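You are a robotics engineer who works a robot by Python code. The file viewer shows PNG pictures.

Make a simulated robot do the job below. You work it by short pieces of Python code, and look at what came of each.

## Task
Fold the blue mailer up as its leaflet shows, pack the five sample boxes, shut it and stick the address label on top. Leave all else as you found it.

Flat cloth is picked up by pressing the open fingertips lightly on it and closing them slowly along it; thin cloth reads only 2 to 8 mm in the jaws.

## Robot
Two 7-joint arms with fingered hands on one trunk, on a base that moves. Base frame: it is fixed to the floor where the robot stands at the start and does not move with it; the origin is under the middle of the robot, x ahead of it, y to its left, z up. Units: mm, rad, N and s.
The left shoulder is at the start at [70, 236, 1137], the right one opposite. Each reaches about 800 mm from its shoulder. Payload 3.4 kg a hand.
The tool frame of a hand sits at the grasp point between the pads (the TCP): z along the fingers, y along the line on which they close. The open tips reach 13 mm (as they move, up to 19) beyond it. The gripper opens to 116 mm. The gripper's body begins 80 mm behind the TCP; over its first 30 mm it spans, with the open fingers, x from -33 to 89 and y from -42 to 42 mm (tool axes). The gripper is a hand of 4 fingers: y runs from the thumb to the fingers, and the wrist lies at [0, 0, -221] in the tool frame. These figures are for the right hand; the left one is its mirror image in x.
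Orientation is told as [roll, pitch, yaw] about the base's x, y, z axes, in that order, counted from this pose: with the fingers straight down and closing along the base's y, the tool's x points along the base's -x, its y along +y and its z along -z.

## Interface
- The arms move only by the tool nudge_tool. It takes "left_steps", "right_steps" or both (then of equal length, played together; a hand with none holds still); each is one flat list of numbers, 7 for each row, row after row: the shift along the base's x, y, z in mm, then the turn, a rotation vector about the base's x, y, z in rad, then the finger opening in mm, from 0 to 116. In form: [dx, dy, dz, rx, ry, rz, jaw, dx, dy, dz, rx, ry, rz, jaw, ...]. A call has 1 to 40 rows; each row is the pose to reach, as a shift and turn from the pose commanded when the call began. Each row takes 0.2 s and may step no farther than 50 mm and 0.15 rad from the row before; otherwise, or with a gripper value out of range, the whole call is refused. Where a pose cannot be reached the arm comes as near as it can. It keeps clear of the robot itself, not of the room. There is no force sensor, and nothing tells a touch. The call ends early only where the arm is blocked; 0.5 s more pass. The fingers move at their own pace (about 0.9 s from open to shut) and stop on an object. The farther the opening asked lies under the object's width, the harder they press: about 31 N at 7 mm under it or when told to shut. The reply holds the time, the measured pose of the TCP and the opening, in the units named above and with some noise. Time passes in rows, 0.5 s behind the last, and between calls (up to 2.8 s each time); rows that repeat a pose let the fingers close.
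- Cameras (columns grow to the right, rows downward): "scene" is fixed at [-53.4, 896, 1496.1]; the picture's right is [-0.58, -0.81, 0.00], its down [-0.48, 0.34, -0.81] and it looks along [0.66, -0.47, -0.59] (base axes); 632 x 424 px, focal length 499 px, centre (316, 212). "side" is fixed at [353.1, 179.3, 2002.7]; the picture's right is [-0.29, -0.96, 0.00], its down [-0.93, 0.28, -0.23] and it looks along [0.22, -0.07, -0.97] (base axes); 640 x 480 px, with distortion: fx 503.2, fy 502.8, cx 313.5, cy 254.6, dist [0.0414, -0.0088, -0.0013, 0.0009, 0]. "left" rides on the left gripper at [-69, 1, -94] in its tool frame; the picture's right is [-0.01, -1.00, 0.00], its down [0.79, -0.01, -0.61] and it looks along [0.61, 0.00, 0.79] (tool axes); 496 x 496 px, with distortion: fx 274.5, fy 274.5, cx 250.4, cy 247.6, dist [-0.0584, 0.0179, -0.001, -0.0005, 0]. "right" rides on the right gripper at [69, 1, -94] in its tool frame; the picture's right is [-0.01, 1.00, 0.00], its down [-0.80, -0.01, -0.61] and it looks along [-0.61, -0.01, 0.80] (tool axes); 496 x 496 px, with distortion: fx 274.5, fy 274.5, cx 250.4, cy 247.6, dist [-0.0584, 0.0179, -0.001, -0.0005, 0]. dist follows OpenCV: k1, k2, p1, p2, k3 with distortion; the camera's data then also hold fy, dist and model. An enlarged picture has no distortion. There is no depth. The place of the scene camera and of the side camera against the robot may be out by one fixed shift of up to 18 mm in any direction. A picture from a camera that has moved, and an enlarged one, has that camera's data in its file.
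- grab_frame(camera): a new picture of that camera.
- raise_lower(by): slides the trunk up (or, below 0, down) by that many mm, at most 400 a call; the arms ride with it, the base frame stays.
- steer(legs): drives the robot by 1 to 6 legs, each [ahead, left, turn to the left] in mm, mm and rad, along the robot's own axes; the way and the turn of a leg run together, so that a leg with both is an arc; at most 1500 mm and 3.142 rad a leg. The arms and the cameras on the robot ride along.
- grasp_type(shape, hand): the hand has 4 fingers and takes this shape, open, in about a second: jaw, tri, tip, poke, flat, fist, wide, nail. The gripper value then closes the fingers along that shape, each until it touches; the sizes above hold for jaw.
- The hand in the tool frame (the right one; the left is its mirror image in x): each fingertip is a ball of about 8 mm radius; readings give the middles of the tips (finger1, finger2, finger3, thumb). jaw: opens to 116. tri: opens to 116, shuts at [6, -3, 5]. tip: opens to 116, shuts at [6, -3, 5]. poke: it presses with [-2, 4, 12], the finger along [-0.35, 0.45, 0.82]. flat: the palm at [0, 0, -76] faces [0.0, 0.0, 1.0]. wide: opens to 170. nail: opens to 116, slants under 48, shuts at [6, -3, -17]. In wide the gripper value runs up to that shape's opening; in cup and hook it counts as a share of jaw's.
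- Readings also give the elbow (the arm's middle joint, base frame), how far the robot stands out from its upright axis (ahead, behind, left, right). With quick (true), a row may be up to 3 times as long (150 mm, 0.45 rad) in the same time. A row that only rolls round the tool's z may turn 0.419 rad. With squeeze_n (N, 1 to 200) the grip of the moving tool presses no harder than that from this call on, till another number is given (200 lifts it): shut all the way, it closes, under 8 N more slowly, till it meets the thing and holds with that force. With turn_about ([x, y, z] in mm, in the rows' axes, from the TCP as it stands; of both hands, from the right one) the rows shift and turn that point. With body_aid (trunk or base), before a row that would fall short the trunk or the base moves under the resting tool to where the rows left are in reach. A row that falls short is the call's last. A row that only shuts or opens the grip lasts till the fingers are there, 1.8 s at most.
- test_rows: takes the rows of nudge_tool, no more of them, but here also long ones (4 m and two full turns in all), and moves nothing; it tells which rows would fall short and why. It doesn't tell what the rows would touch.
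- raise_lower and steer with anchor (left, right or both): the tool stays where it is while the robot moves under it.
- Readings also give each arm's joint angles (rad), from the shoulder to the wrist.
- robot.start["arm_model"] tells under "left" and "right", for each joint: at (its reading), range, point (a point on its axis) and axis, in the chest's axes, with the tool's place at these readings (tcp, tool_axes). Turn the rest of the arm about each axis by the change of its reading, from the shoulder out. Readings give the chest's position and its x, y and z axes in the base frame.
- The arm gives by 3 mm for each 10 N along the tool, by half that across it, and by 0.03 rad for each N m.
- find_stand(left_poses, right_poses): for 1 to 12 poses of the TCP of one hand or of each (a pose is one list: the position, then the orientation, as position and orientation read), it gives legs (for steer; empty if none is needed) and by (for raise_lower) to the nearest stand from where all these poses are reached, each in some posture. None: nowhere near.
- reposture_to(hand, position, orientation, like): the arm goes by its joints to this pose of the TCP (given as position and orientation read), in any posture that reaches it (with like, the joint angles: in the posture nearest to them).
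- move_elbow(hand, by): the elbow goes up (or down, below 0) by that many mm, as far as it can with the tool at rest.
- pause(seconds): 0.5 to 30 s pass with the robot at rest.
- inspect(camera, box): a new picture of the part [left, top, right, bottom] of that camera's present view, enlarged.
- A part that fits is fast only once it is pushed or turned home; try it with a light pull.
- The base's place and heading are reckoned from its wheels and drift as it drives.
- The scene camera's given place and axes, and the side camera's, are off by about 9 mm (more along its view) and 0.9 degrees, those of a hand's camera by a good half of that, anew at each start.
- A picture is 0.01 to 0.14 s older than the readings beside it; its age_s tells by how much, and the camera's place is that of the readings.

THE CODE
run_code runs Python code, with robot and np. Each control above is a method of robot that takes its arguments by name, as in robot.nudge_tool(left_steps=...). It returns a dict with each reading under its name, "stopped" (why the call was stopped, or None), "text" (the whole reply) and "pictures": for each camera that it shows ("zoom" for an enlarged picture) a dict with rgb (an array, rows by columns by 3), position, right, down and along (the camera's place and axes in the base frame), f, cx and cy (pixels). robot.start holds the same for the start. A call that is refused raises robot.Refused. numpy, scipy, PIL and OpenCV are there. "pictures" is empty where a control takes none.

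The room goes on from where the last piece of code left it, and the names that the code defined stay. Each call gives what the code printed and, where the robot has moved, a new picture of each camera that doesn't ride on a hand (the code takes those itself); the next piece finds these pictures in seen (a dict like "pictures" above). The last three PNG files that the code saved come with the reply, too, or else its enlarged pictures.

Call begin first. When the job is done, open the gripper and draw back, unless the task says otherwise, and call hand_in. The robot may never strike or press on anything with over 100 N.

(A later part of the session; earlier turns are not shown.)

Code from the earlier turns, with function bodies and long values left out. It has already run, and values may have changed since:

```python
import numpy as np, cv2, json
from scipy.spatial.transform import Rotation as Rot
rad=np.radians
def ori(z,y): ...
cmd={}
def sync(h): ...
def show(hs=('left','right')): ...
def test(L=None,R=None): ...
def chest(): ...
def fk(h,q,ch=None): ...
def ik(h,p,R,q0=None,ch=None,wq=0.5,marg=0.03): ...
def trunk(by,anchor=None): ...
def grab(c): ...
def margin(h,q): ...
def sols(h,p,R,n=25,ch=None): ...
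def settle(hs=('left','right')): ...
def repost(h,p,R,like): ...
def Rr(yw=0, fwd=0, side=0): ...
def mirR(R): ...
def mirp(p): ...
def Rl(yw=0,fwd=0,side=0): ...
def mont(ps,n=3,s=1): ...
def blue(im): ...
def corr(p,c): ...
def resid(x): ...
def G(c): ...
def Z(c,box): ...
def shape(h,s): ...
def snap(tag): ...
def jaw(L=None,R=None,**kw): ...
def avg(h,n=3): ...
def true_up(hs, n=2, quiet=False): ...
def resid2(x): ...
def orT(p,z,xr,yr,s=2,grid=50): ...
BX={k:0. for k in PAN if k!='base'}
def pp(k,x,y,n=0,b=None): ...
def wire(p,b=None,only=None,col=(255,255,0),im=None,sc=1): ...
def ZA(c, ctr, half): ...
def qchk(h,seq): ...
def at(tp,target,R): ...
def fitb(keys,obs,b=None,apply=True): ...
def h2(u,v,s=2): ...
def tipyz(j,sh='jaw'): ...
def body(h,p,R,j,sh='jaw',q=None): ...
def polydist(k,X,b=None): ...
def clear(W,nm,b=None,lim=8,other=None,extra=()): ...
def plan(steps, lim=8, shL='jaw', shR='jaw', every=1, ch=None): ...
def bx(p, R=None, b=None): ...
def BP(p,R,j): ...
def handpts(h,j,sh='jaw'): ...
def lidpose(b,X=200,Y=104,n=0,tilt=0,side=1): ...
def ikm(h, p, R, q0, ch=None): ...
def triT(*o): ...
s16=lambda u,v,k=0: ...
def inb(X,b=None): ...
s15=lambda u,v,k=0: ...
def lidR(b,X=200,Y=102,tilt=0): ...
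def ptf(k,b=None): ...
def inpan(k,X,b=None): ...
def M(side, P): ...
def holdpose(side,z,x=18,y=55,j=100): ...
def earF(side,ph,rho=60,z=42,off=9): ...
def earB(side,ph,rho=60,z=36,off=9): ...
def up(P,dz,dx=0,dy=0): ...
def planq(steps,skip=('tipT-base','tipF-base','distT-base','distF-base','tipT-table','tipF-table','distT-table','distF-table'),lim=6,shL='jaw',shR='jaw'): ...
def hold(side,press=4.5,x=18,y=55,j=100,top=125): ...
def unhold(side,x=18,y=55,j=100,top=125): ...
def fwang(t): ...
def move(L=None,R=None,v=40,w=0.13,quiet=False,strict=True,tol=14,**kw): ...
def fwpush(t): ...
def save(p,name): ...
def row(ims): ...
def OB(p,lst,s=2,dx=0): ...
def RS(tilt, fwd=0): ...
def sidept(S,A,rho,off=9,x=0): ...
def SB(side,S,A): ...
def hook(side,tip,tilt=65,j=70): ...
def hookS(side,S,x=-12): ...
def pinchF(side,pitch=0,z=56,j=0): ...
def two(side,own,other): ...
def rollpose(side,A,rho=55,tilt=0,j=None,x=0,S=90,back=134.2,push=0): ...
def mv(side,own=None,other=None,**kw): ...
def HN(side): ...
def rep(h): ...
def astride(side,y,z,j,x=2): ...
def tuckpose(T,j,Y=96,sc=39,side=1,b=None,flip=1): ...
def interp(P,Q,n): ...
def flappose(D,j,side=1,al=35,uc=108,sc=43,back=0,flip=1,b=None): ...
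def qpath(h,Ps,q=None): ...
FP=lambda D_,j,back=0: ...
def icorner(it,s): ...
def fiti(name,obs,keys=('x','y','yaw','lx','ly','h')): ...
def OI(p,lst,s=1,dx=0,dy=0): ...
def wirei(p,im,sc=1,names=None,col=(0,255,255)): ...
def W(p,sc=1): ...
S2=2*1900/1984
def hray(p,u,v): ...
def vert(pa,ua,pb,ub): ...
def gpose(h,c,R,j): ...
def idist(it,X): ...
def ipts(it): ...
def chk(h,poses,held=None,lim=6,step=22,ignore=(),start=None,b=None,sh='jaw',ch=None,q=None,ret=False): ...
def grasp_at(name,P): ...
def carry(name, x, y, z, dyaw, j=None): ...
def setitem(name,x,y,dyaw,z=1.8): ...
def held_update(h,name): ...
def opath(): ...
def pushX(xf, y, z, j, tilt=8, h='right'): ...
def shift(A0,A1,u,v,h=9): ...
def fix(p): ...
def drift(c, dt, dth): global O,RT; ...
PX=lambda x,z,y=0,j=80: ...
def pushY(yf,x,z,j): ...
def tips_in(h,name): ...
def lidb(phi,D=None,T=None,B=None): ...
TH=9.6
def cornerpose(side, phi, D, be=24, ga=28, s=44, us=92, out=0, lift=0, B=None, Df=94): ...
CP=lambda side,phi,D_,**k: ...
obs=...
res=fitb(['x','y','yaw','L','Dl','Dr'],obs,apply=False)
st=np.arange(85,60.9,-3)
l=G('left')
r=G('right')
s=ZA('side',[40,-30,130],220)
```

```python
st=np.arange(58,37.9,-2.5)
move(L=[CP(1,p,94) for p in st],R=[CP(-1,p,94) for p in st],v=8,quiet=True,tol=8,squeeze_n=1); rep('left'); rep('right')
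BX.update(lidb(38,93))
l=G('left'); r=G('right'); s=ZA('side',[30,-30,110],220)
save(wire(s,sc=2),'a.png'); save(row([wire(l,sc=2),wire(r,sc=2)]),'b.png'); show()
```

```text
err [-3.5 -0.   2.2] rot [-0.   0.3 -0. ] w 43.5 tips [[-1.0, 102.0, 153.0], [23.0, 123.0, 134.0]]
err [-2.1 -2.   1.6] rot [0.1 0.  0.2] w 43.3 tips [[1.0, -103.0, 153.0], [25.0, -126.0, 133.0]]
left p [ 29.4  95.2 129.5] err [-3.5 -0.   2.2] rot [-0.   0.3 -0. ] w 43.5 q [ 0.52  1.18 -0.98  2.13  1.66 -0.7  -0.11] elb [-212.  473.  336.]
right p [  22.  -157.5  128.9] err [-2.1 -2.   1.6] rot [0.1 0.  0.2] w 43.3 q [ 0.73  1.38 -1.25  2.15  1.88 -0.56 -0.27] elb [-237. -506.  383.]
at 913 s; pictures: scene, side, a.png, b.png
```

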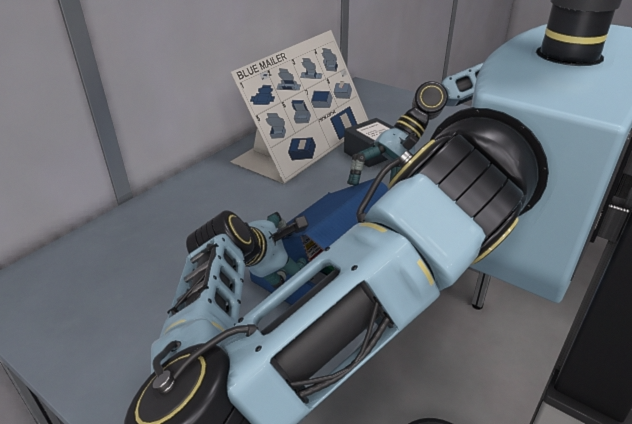

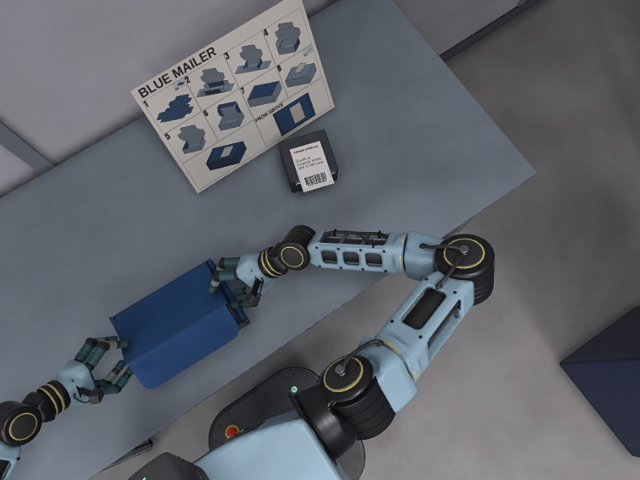

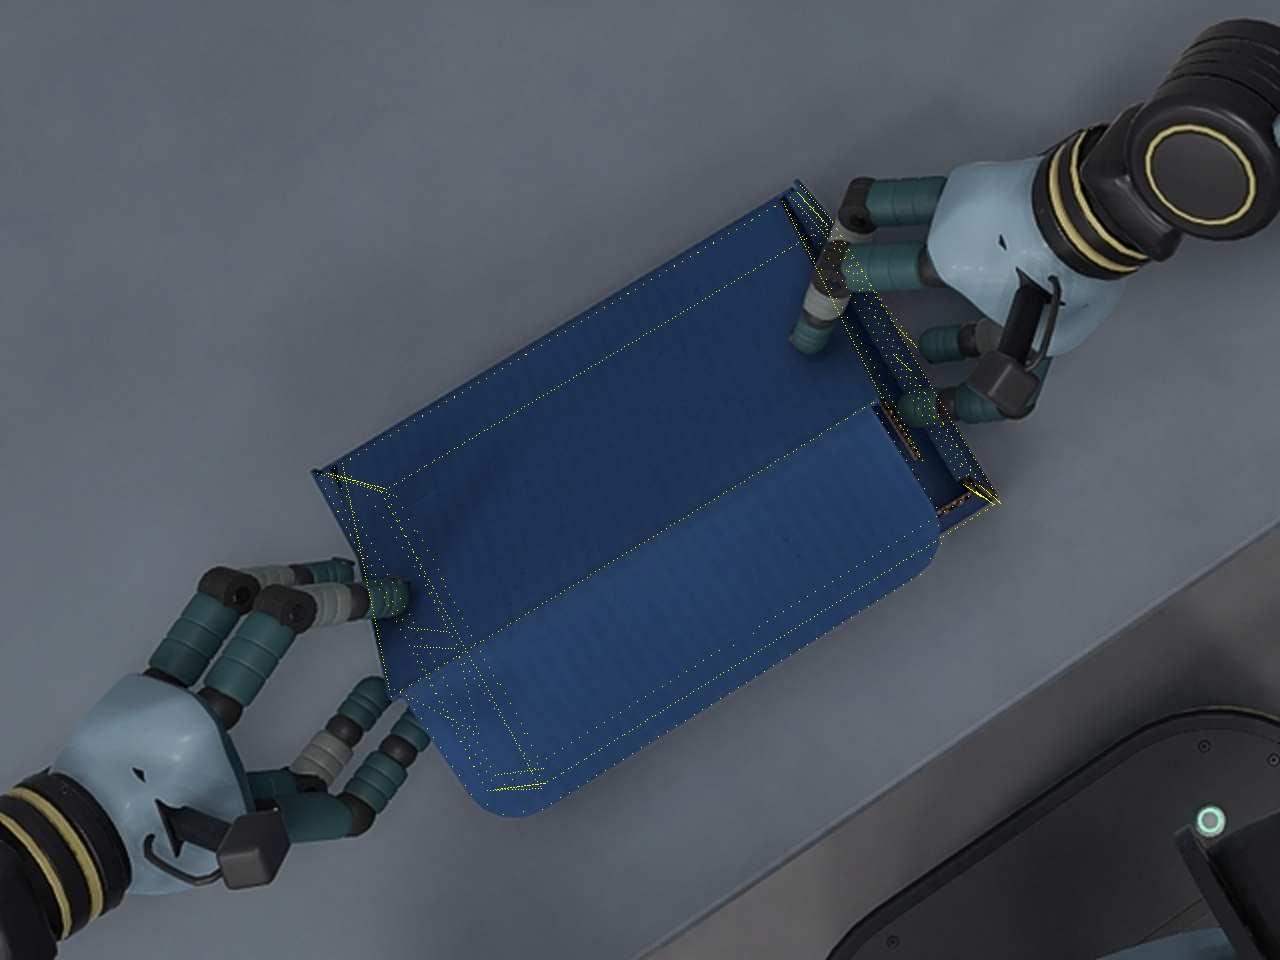

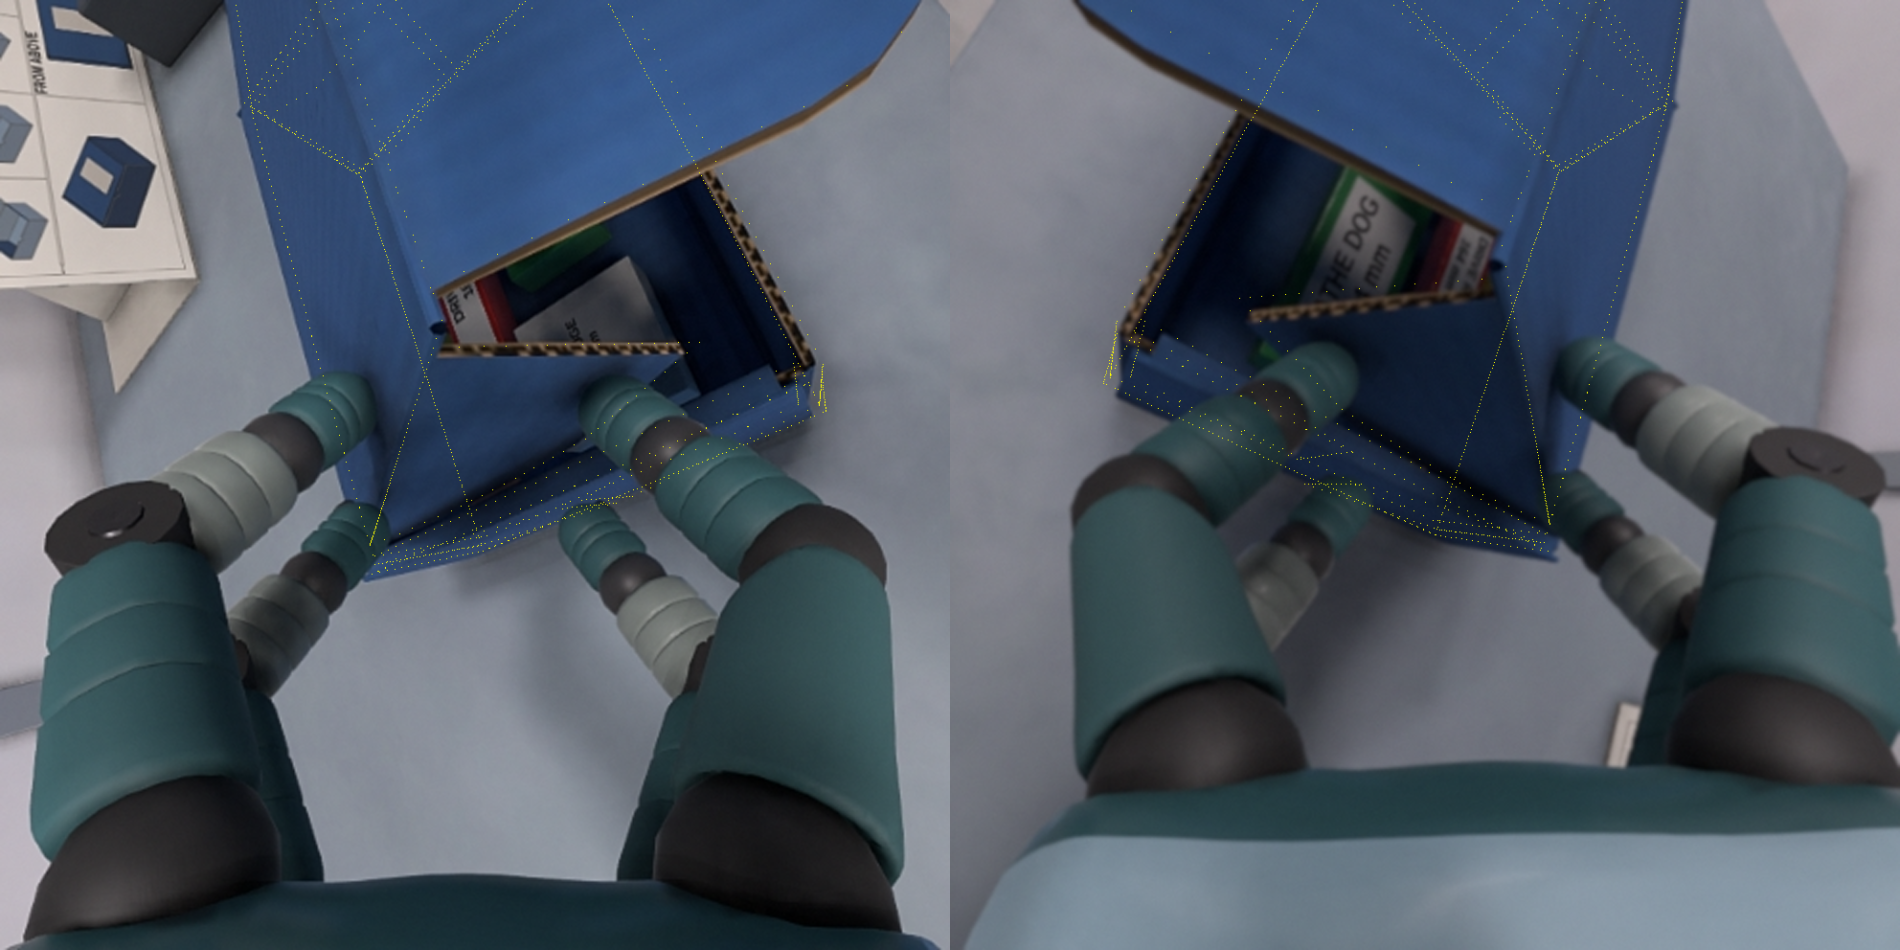

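```python
BX.update(lidb(38,92,B=90))
def rot_top(P,side,a):
    # turn the hand about the line through its top finger pair so that the side pair swings outward
    p,R,j=P; c=p+R@np.array([0,j/2+8,4.7]); best=None
    for sg in (1,-1):
        Q=Rot.from_rotvec(R[:,0]*rad(a)*sg).as_matrix(); p2=c+Q@(p-c); R2=Q@R; y=side*inb(p2+R2@np.array([0,-j/2-8,4.7]))[1]
        if best is None or y>best[0]: best=(y,(p2,R2,j))
    return best[1]
RL=rot_top(cmd['left'],1,16); RR=rot_top(cmd['right'],-1,16)
def tcorner(phi,T,s=45,j=64,Y=-38,gap=0,B=90,off=0):
    b=lidb(phi,T=T,B=B); R,t=ptf('L',b); ex,ey,ez=R.T
    uf=158+s*np.cos(rad(T))+(TH+off)*np.sin(rad(T)); nf=s*np.sin(rad(T))-(TH+off)*np.cos(rad(T)); w=j+16
    dn=nf+TH+gap; du=np.sqrt(w*w-dn*dn); y=(-du*ex-dn*ez)/w; z=(-dn*ex+du*ez)/w; Rt=ori(z,y)
    return (at((0,-w/2,4.7),pp('L',158.5+uf,Y,nf,b),Rt),Rt,j)
def blocker(z,dx=0,Y=22,j=116): return BP((83.3+8+19+dx,Y,z+4.7),Rl(0),j)
nrm=-ptf('L')[0][:,2]
Rup=(RR[0]+nrm*22+np.array([0,-25,8]),RR[1],RR[2])
Tpre=up(tcorner(38,57),35)
Rmid=(np.array([-5,-170,205.]),Rr(-50,0,10),55)
steps=[(RL,RR,{'Dl':88,'Dr':88})]+[(None,p,None) for p in [Rup]+interp(Rup,Rmid,3)+interp(Rmid,Tpre,3)+[tcorner(38,57)]]
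Lup=(RL[0]+nrm*22+np.array([0,25,8]),RL[1],RL[2]); Lmid=BP((120,170,150),Rl(0),90)
steps+=[(p,None,None) for p in [Lup]+interp(Lup,Lmid,3)+[blocker(130,15),blocker(58,12),blocker(58)]]
steps+=[(None,tcorner(ph,T),dict(lidb(ph,88,T,90))) for ph,T in [(36,70),(34,85),(31,102),(25,102),(19,102)]]
planq(steps,lim=8,skip=())
```

```text
0 l {'Dl': 88, 'Dr': 88} e0 m0.52 q7 -0.0 {'tipF-L': -0.0, 'tipT-Dl': 8.0, 'tipF-Dl': 4.0}
0 r {'Dl': 88, 'Dr': 88} e0 m0.47 q7 -0.1 {'tipF-L': -0.0, 'tipF-Dr': 4.0, 'tipT-Dr': 8.0}
1 l   {'tipF-L': -0.0, 'tipT-Dl': 8.0, 'tipF-Dl': 4.0}
1 r  e0 m0.51 q7 -0.2 {}
2 l   {'tipF-L': -0.0, 'tipT-Dl': 8.0, 'tipF-Dl': 4.0}
2 r  e0 m0.34 q7 0.1 {}
3 l   {'tipF-L': -0.0, 'tipT-Dl': 8.0, 'tipF-Dl': 4.0}
3 r  e0 m0.21 q7 0.4 {}
4 l   {'tipF-L': -0.0, 'tipT-Dl': 8.0, 'tipF-Dl': 4.0}
4 r  e0 m0.11 q7 0.6 {}
5 l   {'tipF-L': -0.0, 'tipT-Dl': 8.0, 'tipF-Dl': 4.0}
5 r  e0 m0.21 q7 0.9 {}
6 l   {'tipF-L': -0.0, 'tipT-Dl': 8.0, 'tipF-Dl': 4.0}
6 r  e0 m0.34 q7 1.2 {}
7 l   {'tipF-L': -0.0, 'tipT-Dl': 8.0, 'tipF-Dl': 4.0}
7 r  e0 m0.48 q7 1.5 {}
8 l   {'tipF-L': -0.0, 'tipT-Dl': 8.0, 'tipF-Dl': 4.0}
8 r  e0 m0.49 q7 1.5 {'tipF-L': 1.0, 'tipT-T': 1.0}
9 l  e0 m0.55 q7 -0.1 {}
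9 r   {'tipF-L': 1.0, 'tipT-T': 1.0}
10 l  e0 m0.60 q7 -0.3 {}
10 r   {'tipF-L': 1.0, 'tipT-T': 1.0}
11 l  e0 m0.59 q7 -0.5 {}
11 r   {'tipF-L': 1.0, 'tipT-T': 1.0}
12 l  e0 m0.59 q7 -0.7 {}
12 r   {'tipF-L': 1.0, 'tipT-T': 1.0}
13 l  e0 m0.51 q7 -0.6 {}
13 r   {'tipF-L': 1.0, 'tipT-T': 1.0}
14 l  e0 m0.46 q7 -0.6 {}
14 r   {'tipF-L': 1.0, 'tipT-T': 1.0}
15 l  e0 m0.50 q7 -0.6 {'tipT-B': 1.0, 'distT-B': 0.0, 'tipF-B': 1.0, 'distF-B': 0.0, 'distT-L': 1.0, 'distF-L': 1.0}
15 r   {'tipF-L': 1.0, 'tipT-T': 1.0}
16 l {'F': 88.2, 'B': 90, 'L': 54, 'T': 70, 'EFl': 85.6, 'EBl': 85.9, 'Dl': 88, 'Sl': 90, 'Rl': 93.60000000000001, 'Il': 86.39999999999999, 'EFr': 90.9, 'EBr': 84.9, 'Dr': 88, 'Sr': 90, 'Rr': 90, 'Ir': 90, 'x': 36.8, 'y': -30.4, 'yaw': -2.0, 'pitch': 0, 'roll': 0.0, 'z': 0.0}  {'tipT-B': 1.0, 'distT-B': 0.0, 'tipF-B': 1.0, 'distF-B': 0.0, 'distT-L': 1.0, 'distF-L': 1.0}
16 r {'F': 88.2, 'B': 90, 'L': 54, 'T': 70, 'EFl': 85.6, 'EBl': 85.9, 'Dl': 88, 'Sl': 90, 'Rl': 93.60000000000001, 'Il': 86.39999999999999, 'EFr': 90.9, 'EBr': 84.9, 'Dr': 88, 'Sr': 90, 'Rr': 90, 'Ir': 90, 'x': 36.8, 'y': -30.4, 'yaw': -2.0, 'pitch': 0, 'roll': 0.0, 'z': 0.0} e0 m0.39 q7 1.6 {'tipF-L': 1.0, 'tipT-T': 1.0}
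17 l {'F': 88.2, 'B': 90, 'L': 56, 'T': 85, 'EFl': 85.6, 'EBl': 85.9, 'Dl': 88, 'Sl': 90, 'Rl': 93.60000000000001, 'Il': 86.39999999999999, 'EFr': 90.9, 'EBr': 84.9, 'Dr': 88, 'Sr': 90, 'Rr': 90, 'Ir': 90, 'x': 36.8, 'y': -30.4, 'yaw': -2.0, 'pitch': 0, 'roll': 0.0, 'z': 0.0}  {'tipT-B': 1.0, 'distT-B': 0.0, 'tipF-B': 1.0, 'distF-B': 0.0, 'distT-L': 1.0, 'distF-L': 1.0}
17 r {'F': 88.2, 'B': 90, 'L': 56, 'T': 85, 'EFl': 85.6, 'EBl': 85.9, 'Dl': 88, 'Sl': 90, 'Rl': 93.60000000000001, 'Il': 86.39999999999999, 'EFr': 90.9, 'EBr': 84.9, 'Dr': 88, 'Sr': 90, 'Rr': 90, 'Ir': 90, 'x': 36.8, 'y': -30.4, 'yaw': -2.0, 'pitch': 0, 'roll': 0.0, 'z': 0.0} e0 m0.32 q7 1.7 {'tipF-L': 1.0, 'tipT-T': 1.0}
18 l {'F': 88.2, 'B': 90, 'L': 59, 'T': 102, 'EFl': 85.6, 'EBl': 85.9, 'Dl': 88, 'Sl': 90, 'Rl': 93.60000000000001, 'Il': 86.39999999999999, 'EFr': 90.9, 'EBr': 84.9, 'Dr': 88, 'Sr': 90, 'Rr': 90, 'Ir': 90, 'x': 36.8, 'y': -30.4, 'yaw': -2.0, 'pitch': 0, 'roll': 0.0, 'z': 0.0}  {'tipT-B': 1.0, 'distT-B': 0.0, 'tipF-B': 1.0, 'distF-B': 0.0, 'distT-L': 1.0, 'distF-L': 1.0}
18 r {'F': 88.2, 'B': 90, 'L': 59, 'T': 102, 'EFl': 85.6, 'EBl': 85.9, 'Dl': 88, 'Sl': 90, 'Rl': 93.60000000000001, 'Il': 86.39999999999999, 'EFr': 90.9, 'EBr': 84.9, 'Dr': 88, 'Sr': 90, 'Rr': 90, 'Ir': 90, 'x': 36.8, 'y': -30.4, 'yaw': -2.0, 'pitch': 0, 'roll': 0.0, 'z': 0.0} e0 m0.30 q7 1.8 {'tipF-L': 1.0, 'tipT-T': 1.0}
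19 l {'F': 88.2, 'B': 90, 'L': 65, 'T': 102, 'EFl': 85.6, 'EBl': 85.9, 'Dl': 88, 'Sl': 90, 'Rl': 93.60000000000001, 'Il': 86.39999999999999, 'EFr': 90.9, 'EBr': 84.9, 'Dr': 88, 'Sr': 90, 'Rr': 90, 'Ir': 90, 'x': 36.8, 'y': -30.4, 'yaw': -2.0, 'pitch': 0, 'roll': 0.0, 'z': 0.0}  {'tipT-B': 1.0, 'distT-B': 0.0, 'tipF-B': 1.0, 'distF-B': 0.0, 'distT-L': 1.0, 'distF-L': 1.0}
19 r {'F': 88.2, 'B': 90, 'L': 65, 'T': 102, 'EFl': 85.6, 'EBl': 85.9, 'Dl': 88, 'Sl': 90, 'Rl': 93.60000000000001, 'Il': 86.39999999999999, 'EFr': 90.9, 'EBr': 84.9, 'Dr': 88, 'Sr': 90, 'Rr': 90, 'Ir': 90, 'x': 36.8, 'y': -30.4, 'yaw': -2.0, 'pitch': 0, 'roll': 0.0, 'z': 0.0} e0 m0.25 q7 1.9 {'tipF-L': 1.0, 'tipT-T': 1.0}
20 l {'F': 88.2, 'B': 90, 'L': 71, 'T': 102, 'EFl': 85.6, 'EBl': 85.9, 'Dl': 88, 'Sl': 90, 'Rl': 93.60000000000001, 'Il': 86.39999999999999, 'EFr': 90.9, 'EBr': 84.9, 'Dr': 88, 'Sr': 90, 'Rr': 90, 'Ir': 90, 'x': 36.8, 'y': -30.4, 'yaw': -2.0, 'pitch': 0, 'roll': 0.0, 'z': 0.0}  {'tipT-B': 1.0, 'distT-B': 0.0, 'tipF-B': 1.0, 'distF-B': 0.0, 'distT-L': 1.0, 'distF-L': 1.0}
20 r {'F': 88.2, 'B': 90, 'L': 71, 'T': 102, 'EFl': 85.6, 'EBl': 85.9, 'Dl': 88, 'Sl': 90, 'Rl': 93.60000000000001, 'Il': 86.39999999999999, 'EFr': 90.9, 'EBr': 84.9, 'Dr': 88, 'Sr': 90, 'Rr': 90, 'Ir': 90, 'x': 36.8, 'y': -30.4, 'yaw': -2.0, 'pitch': 0, 'roll': 0.0, 'z': 0.0} e0 m0.22 q7 2.0 {'tipT-F': -1.0, 'distT-F': 8.0, 'tipF-L': 1.0, 'tipT-T': 1.0}
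at 913 s; pictures: none, as the robot has not moved
```

```python
L0,R0_=list(cmd['left']),list(cmd['right'])
move(L=[rot_top(L0,1,a) for a in (4,8,12,16)],R=[rot_top(R0_,-1,a) for a in (4,8,12,16)],quiet=True,tol=8,squeeze_n=1); rep('left'); rep('right')
trunk(55,'both'); show(); print(chest()[0].round(0))
BX.update(Dl=88,Dr=88)
l=G('left'); r=G('right'); s=ZA('side',[30,-30,110],220)
save(wire(s,sc=2),'a.png'); save(row([wire(l,sc=2),wire(r,sc=2)]),'b.png')
```

```text
err [-3.6 -1.5  2.5] rot [-0.3  0.1  0.1] w 42.6 tips [[-2.0, 100.0, 153.0], [23.0, 121.0, 134.0]]
err [-2.6 -1.7  2.1] rot [0.1 0.3 0.2] w 43.7 tips [[1.0, -103.0, 153.0], [25.0, -125.0, 134.0]]
left p [ 30.   98.9 136.2] err [-3.5 -1.4  2.3] rot [-0.4  0.2  0. ] w 43.6 q [ 0.66  0.99 -1.09  1.9   1.61 -1.01 -0.11] elb [-178.  443.  368.]
right p [  23.2 -162.1  135.1] err [-1.2 -1.6  1.2] rot [0.1 0.2 0.1] w 43.6 q [ 0.83  1.18 -1.32  1.95  1.77 -0.87 -0.19] elb [-192. -486.  410.]
[-360.   -7.  493.]
at 916 s; pictures: scene, side, a.png, b.png
```

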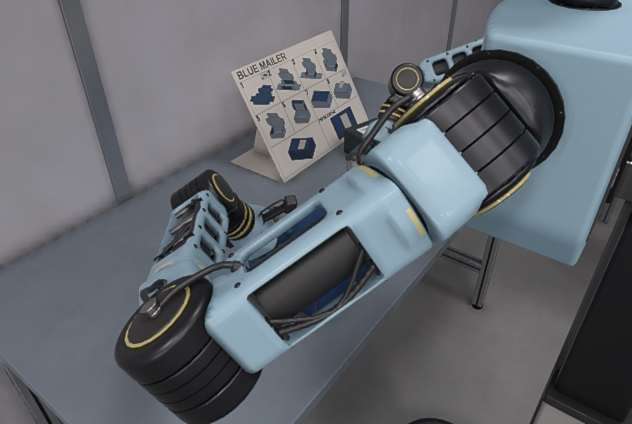

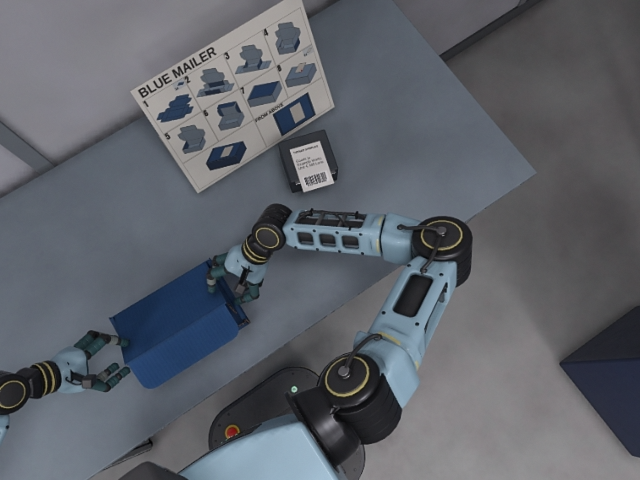

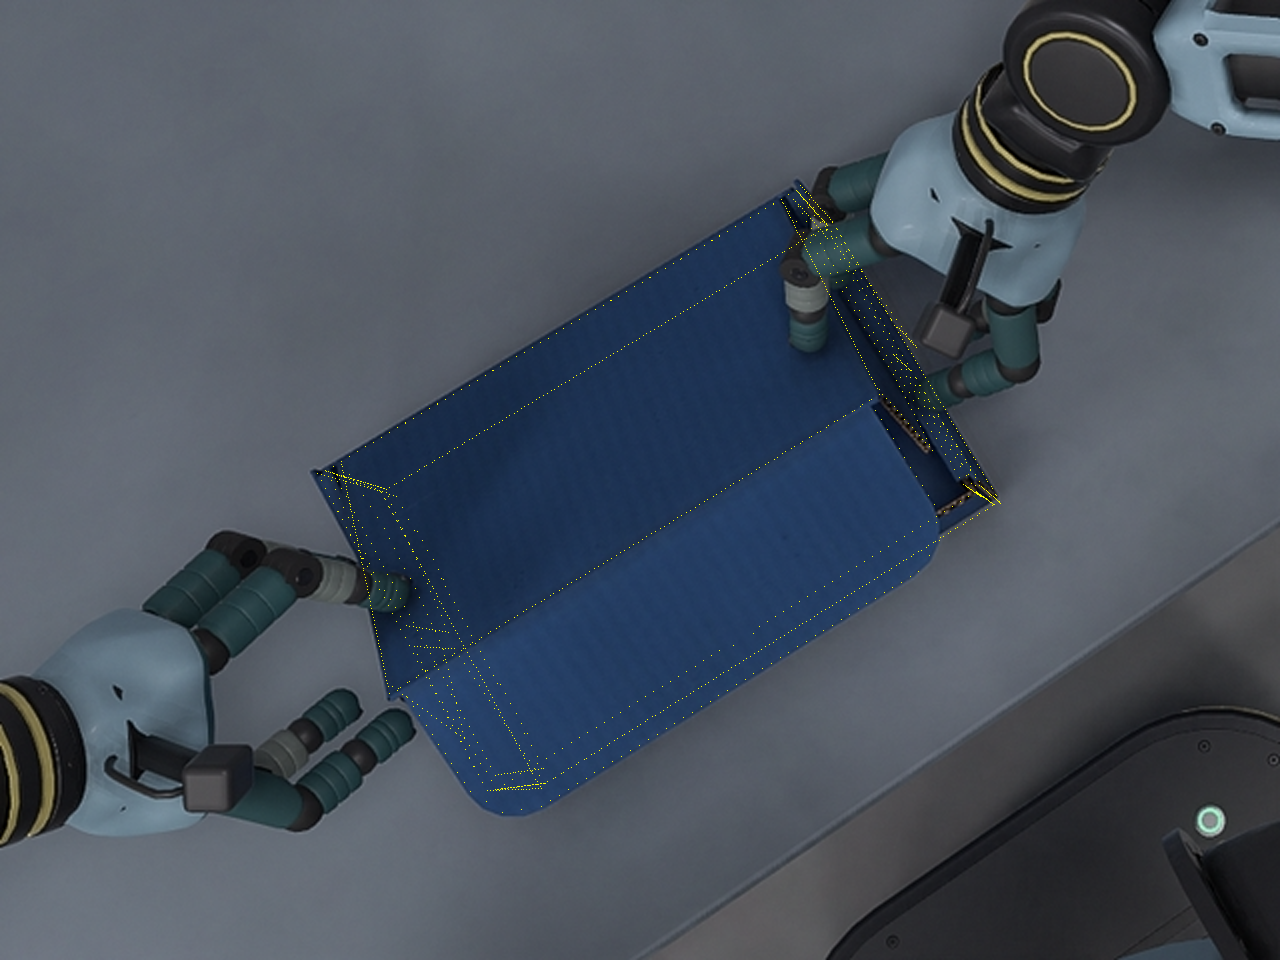

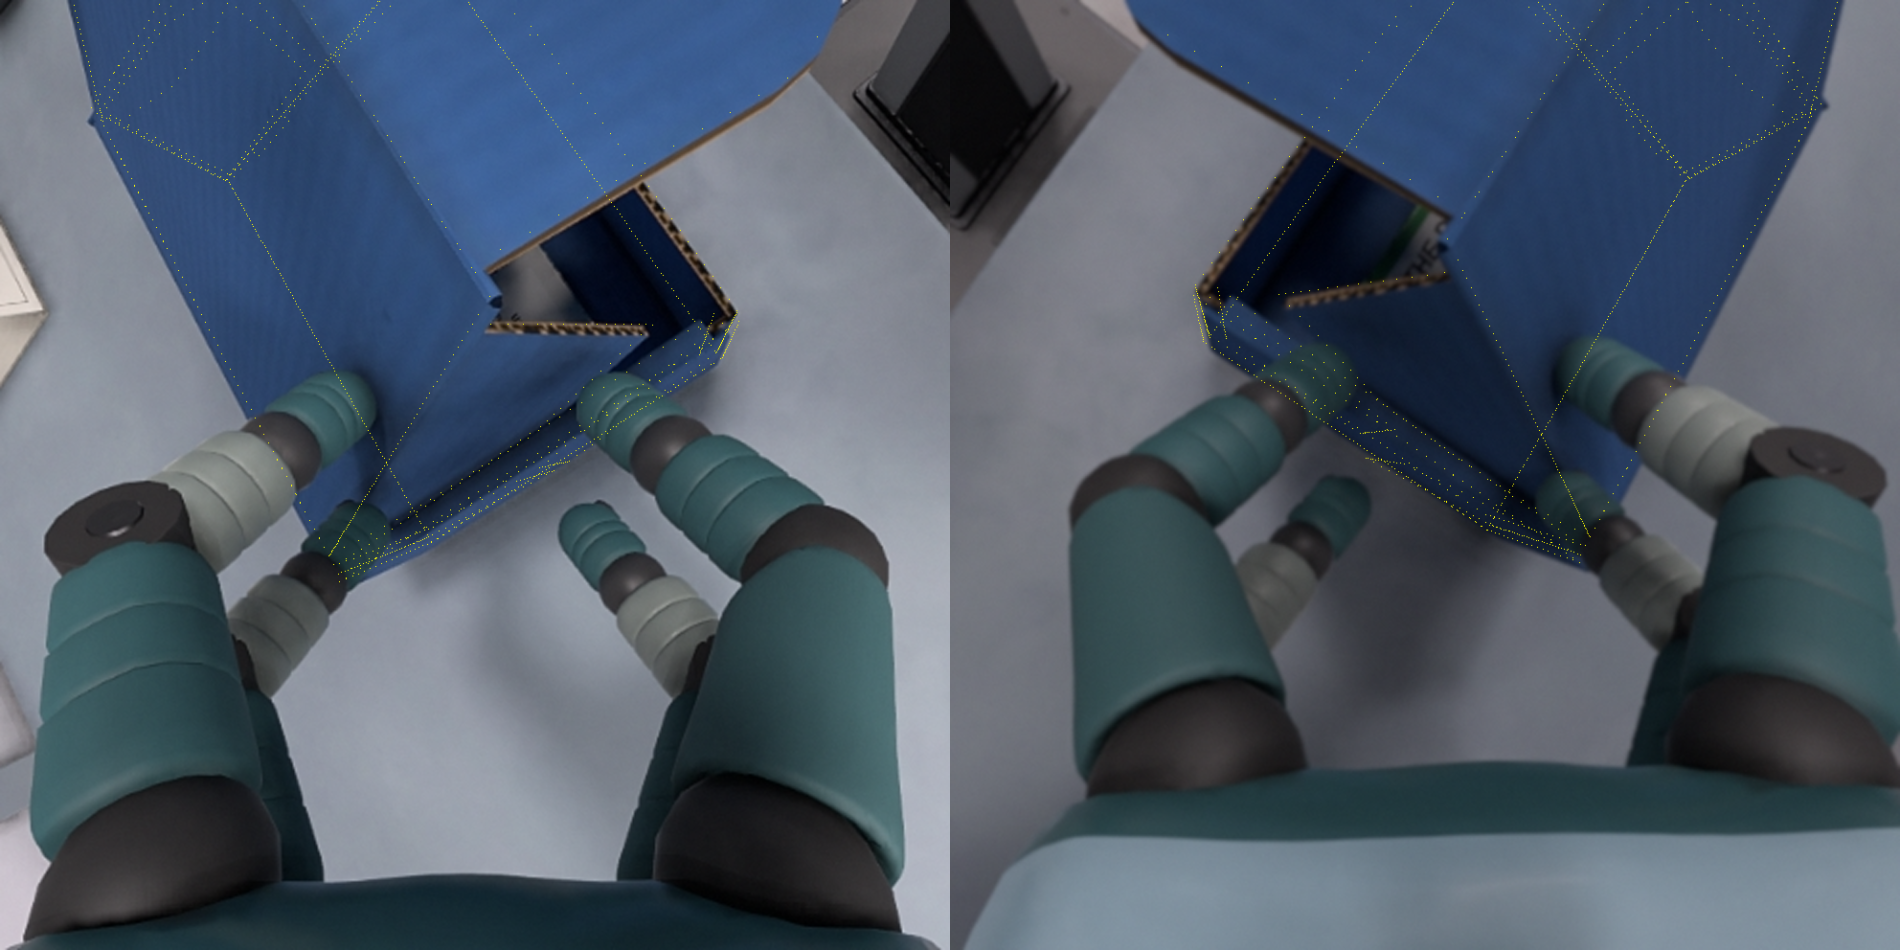

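```python
BX['x']-=0.7; BX['y']+=0.8
RR=list(cmd['right']); Rup=(RR[0]+nrm*22+np.array([0,-25,8]),RR[1],RR[2])
Tpre=up(tcorner(38,57),22); Rmid=(np.array([10,-165,195.]),Rr(-50,0,10),58)
chk('right',[Rup,Rmid,Tpre],lim=5)
move(R=[(RR[0]+nrm*8,RR[1],RR[2])],v=4,quiet=True,squeeze_n=1)
move(R=[Rup,Rmid,Tpre],v=25,w=0.1,quiet=True); true_up('right',1,True); rep('right'); rep('left')
l=G('left'); r=G('right'); s=ZA('side',[30,-30,110],220)
save(wire(s,sc=2),'a.png'); save(row([wire(l,sc=2),wire(r,sc=2)]),'b.png')
```

```text
0 e0 m0.59 q7 -0.3 {}
1 e0 m0.22 q7 0.5 {}
2 e0 m0.26 q7 1.5 {}
err [0.8 0.2 1.1] rot [ 0.1 -0.1 -0.3] w 63.0 tips [[-9.0, -19.0, 185.0], [-9.0, -57.0, 184.0]]
err [-3.1  1.7  1.5] rot [-0.4  0.2  0.1] w 43.6 tips [[0.0, 101.0, 152.0], [24.0, 124.0, 133.0]]
at 922 s; pictures: scene, side, a.png, b.png
```

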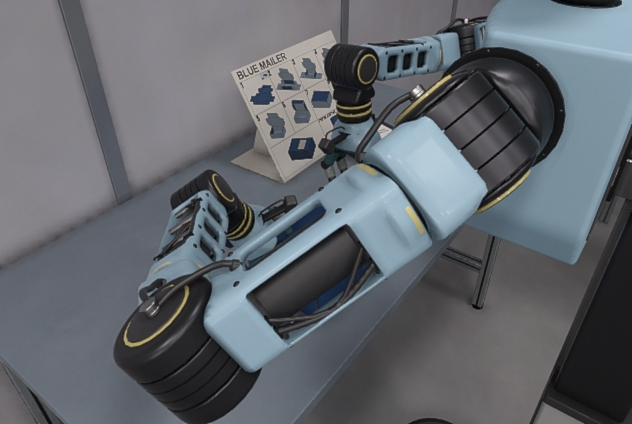

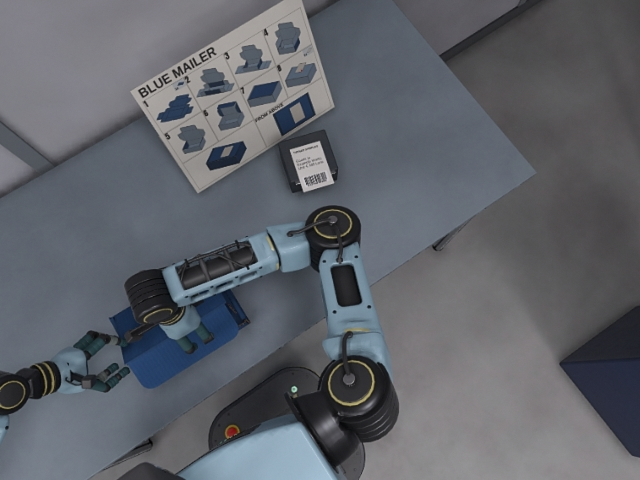

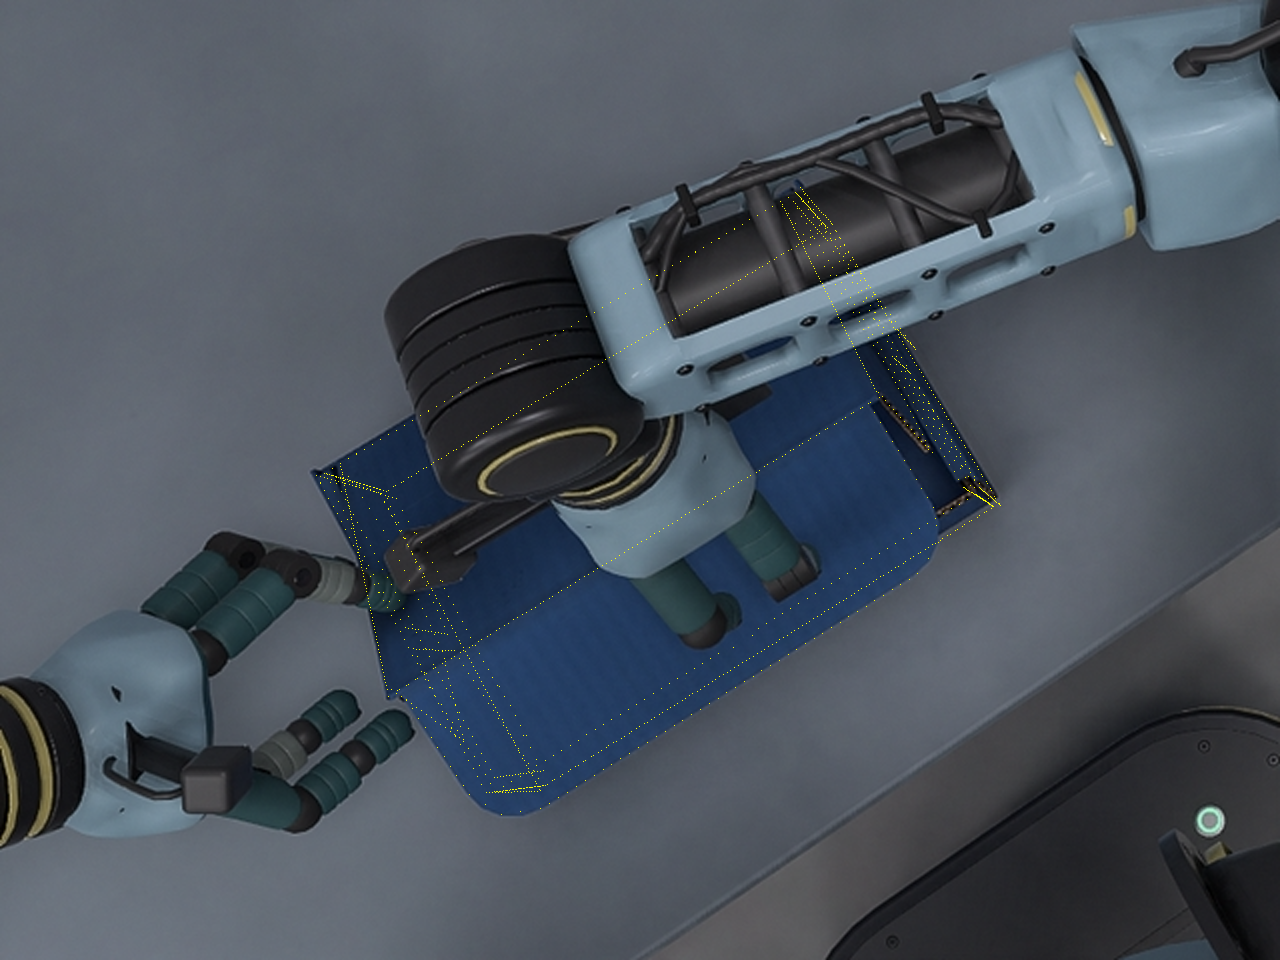

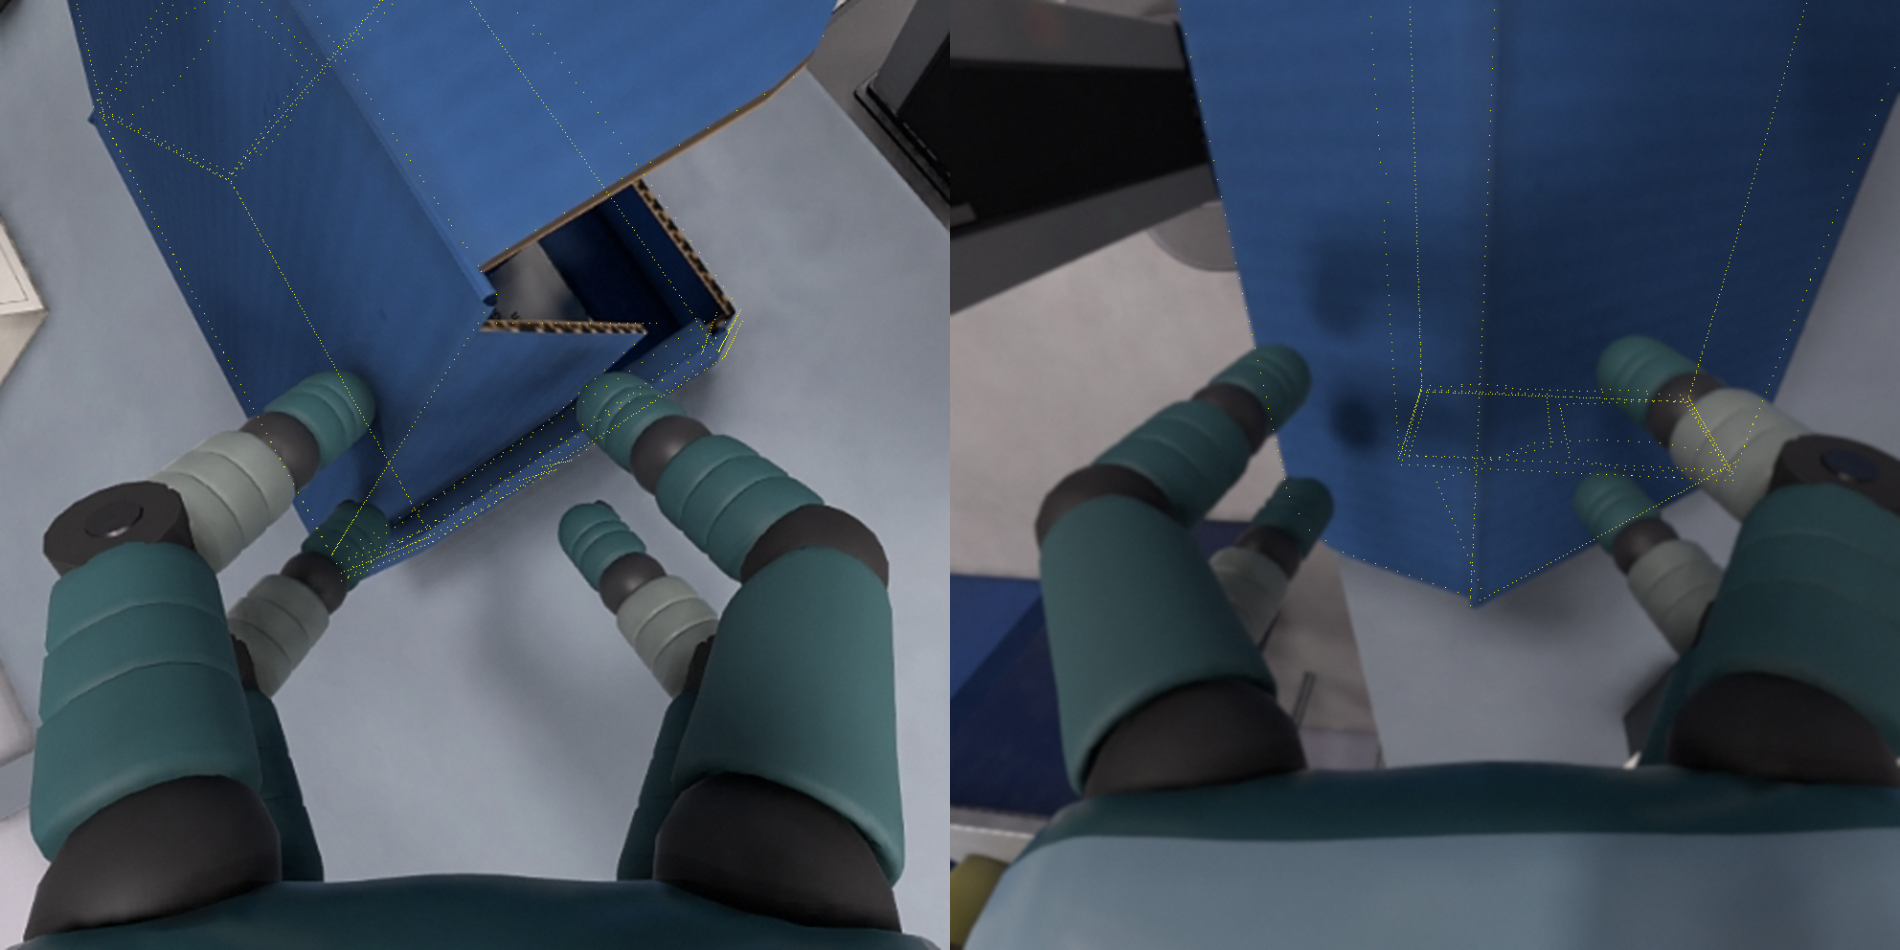

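```python
move(R=[tcorner(38,57),tcorner(36,58)],v=5,quiet=True,tol=8,squeeze_n=1); rep('right')
BX.update(lidb(36,88,58,90))
RL=list(cmd['left']); Lup=(RL[0]+nrm*22+np.array([0,25,8]),RL[1],RL[2]); Lmid=BP((120,170,150),Rl(0),90)
PLb=[Lup,Lmid,blocker(130,18),blocker(58,12)]
chk('left',PLb,lim=6)
move(L=[(RL[0]+nrm*8,RL[1],RL[2])],v=4,quiet=True,squeeze_n=1)
move(L=PLb,v=25,w=0.1,quiet=True); true_up('left',1,True); rep('left'); rep('right')
l=G('left'); r=G('right'); s=ZA('side',[30,-30,110],220)
save(wire(s,sc=2),'a.png'); save(row([wire(l,sc=2),wire(r,sc=2)]),'b.png')
```

```text
err [-0.1 -0.1  2.5] rot [ 0.2  0.  -0.2] w 62.9 tips [[-12.0, -19.0, 161.0], [-13.0, -57.0, 160.0]]
0 e0 m0.63 q7 -0.2 {}
1 e0 m0.60 q7 -0.7 {}
2 e0 m0.46 q7 -0.6 {}
3 e0 m0.39 q7 -0.7 {}
err [-0.5  0.7  0. ] rot [ 0.3 -0.1  0. ] w 114.8 tips [[103.0, -44.0, 58.0], [141.0, -44.0, 57.0]]
err [ 0.2 -1.2  1.3] rot [ 0.2  0.  -0.2] w 63.3 tips [[-11.0, -20.0, 160.0], [-12.0, -58.0, 159.0]]
at 932 s; pictures: scene, side, a.png, b.png
```

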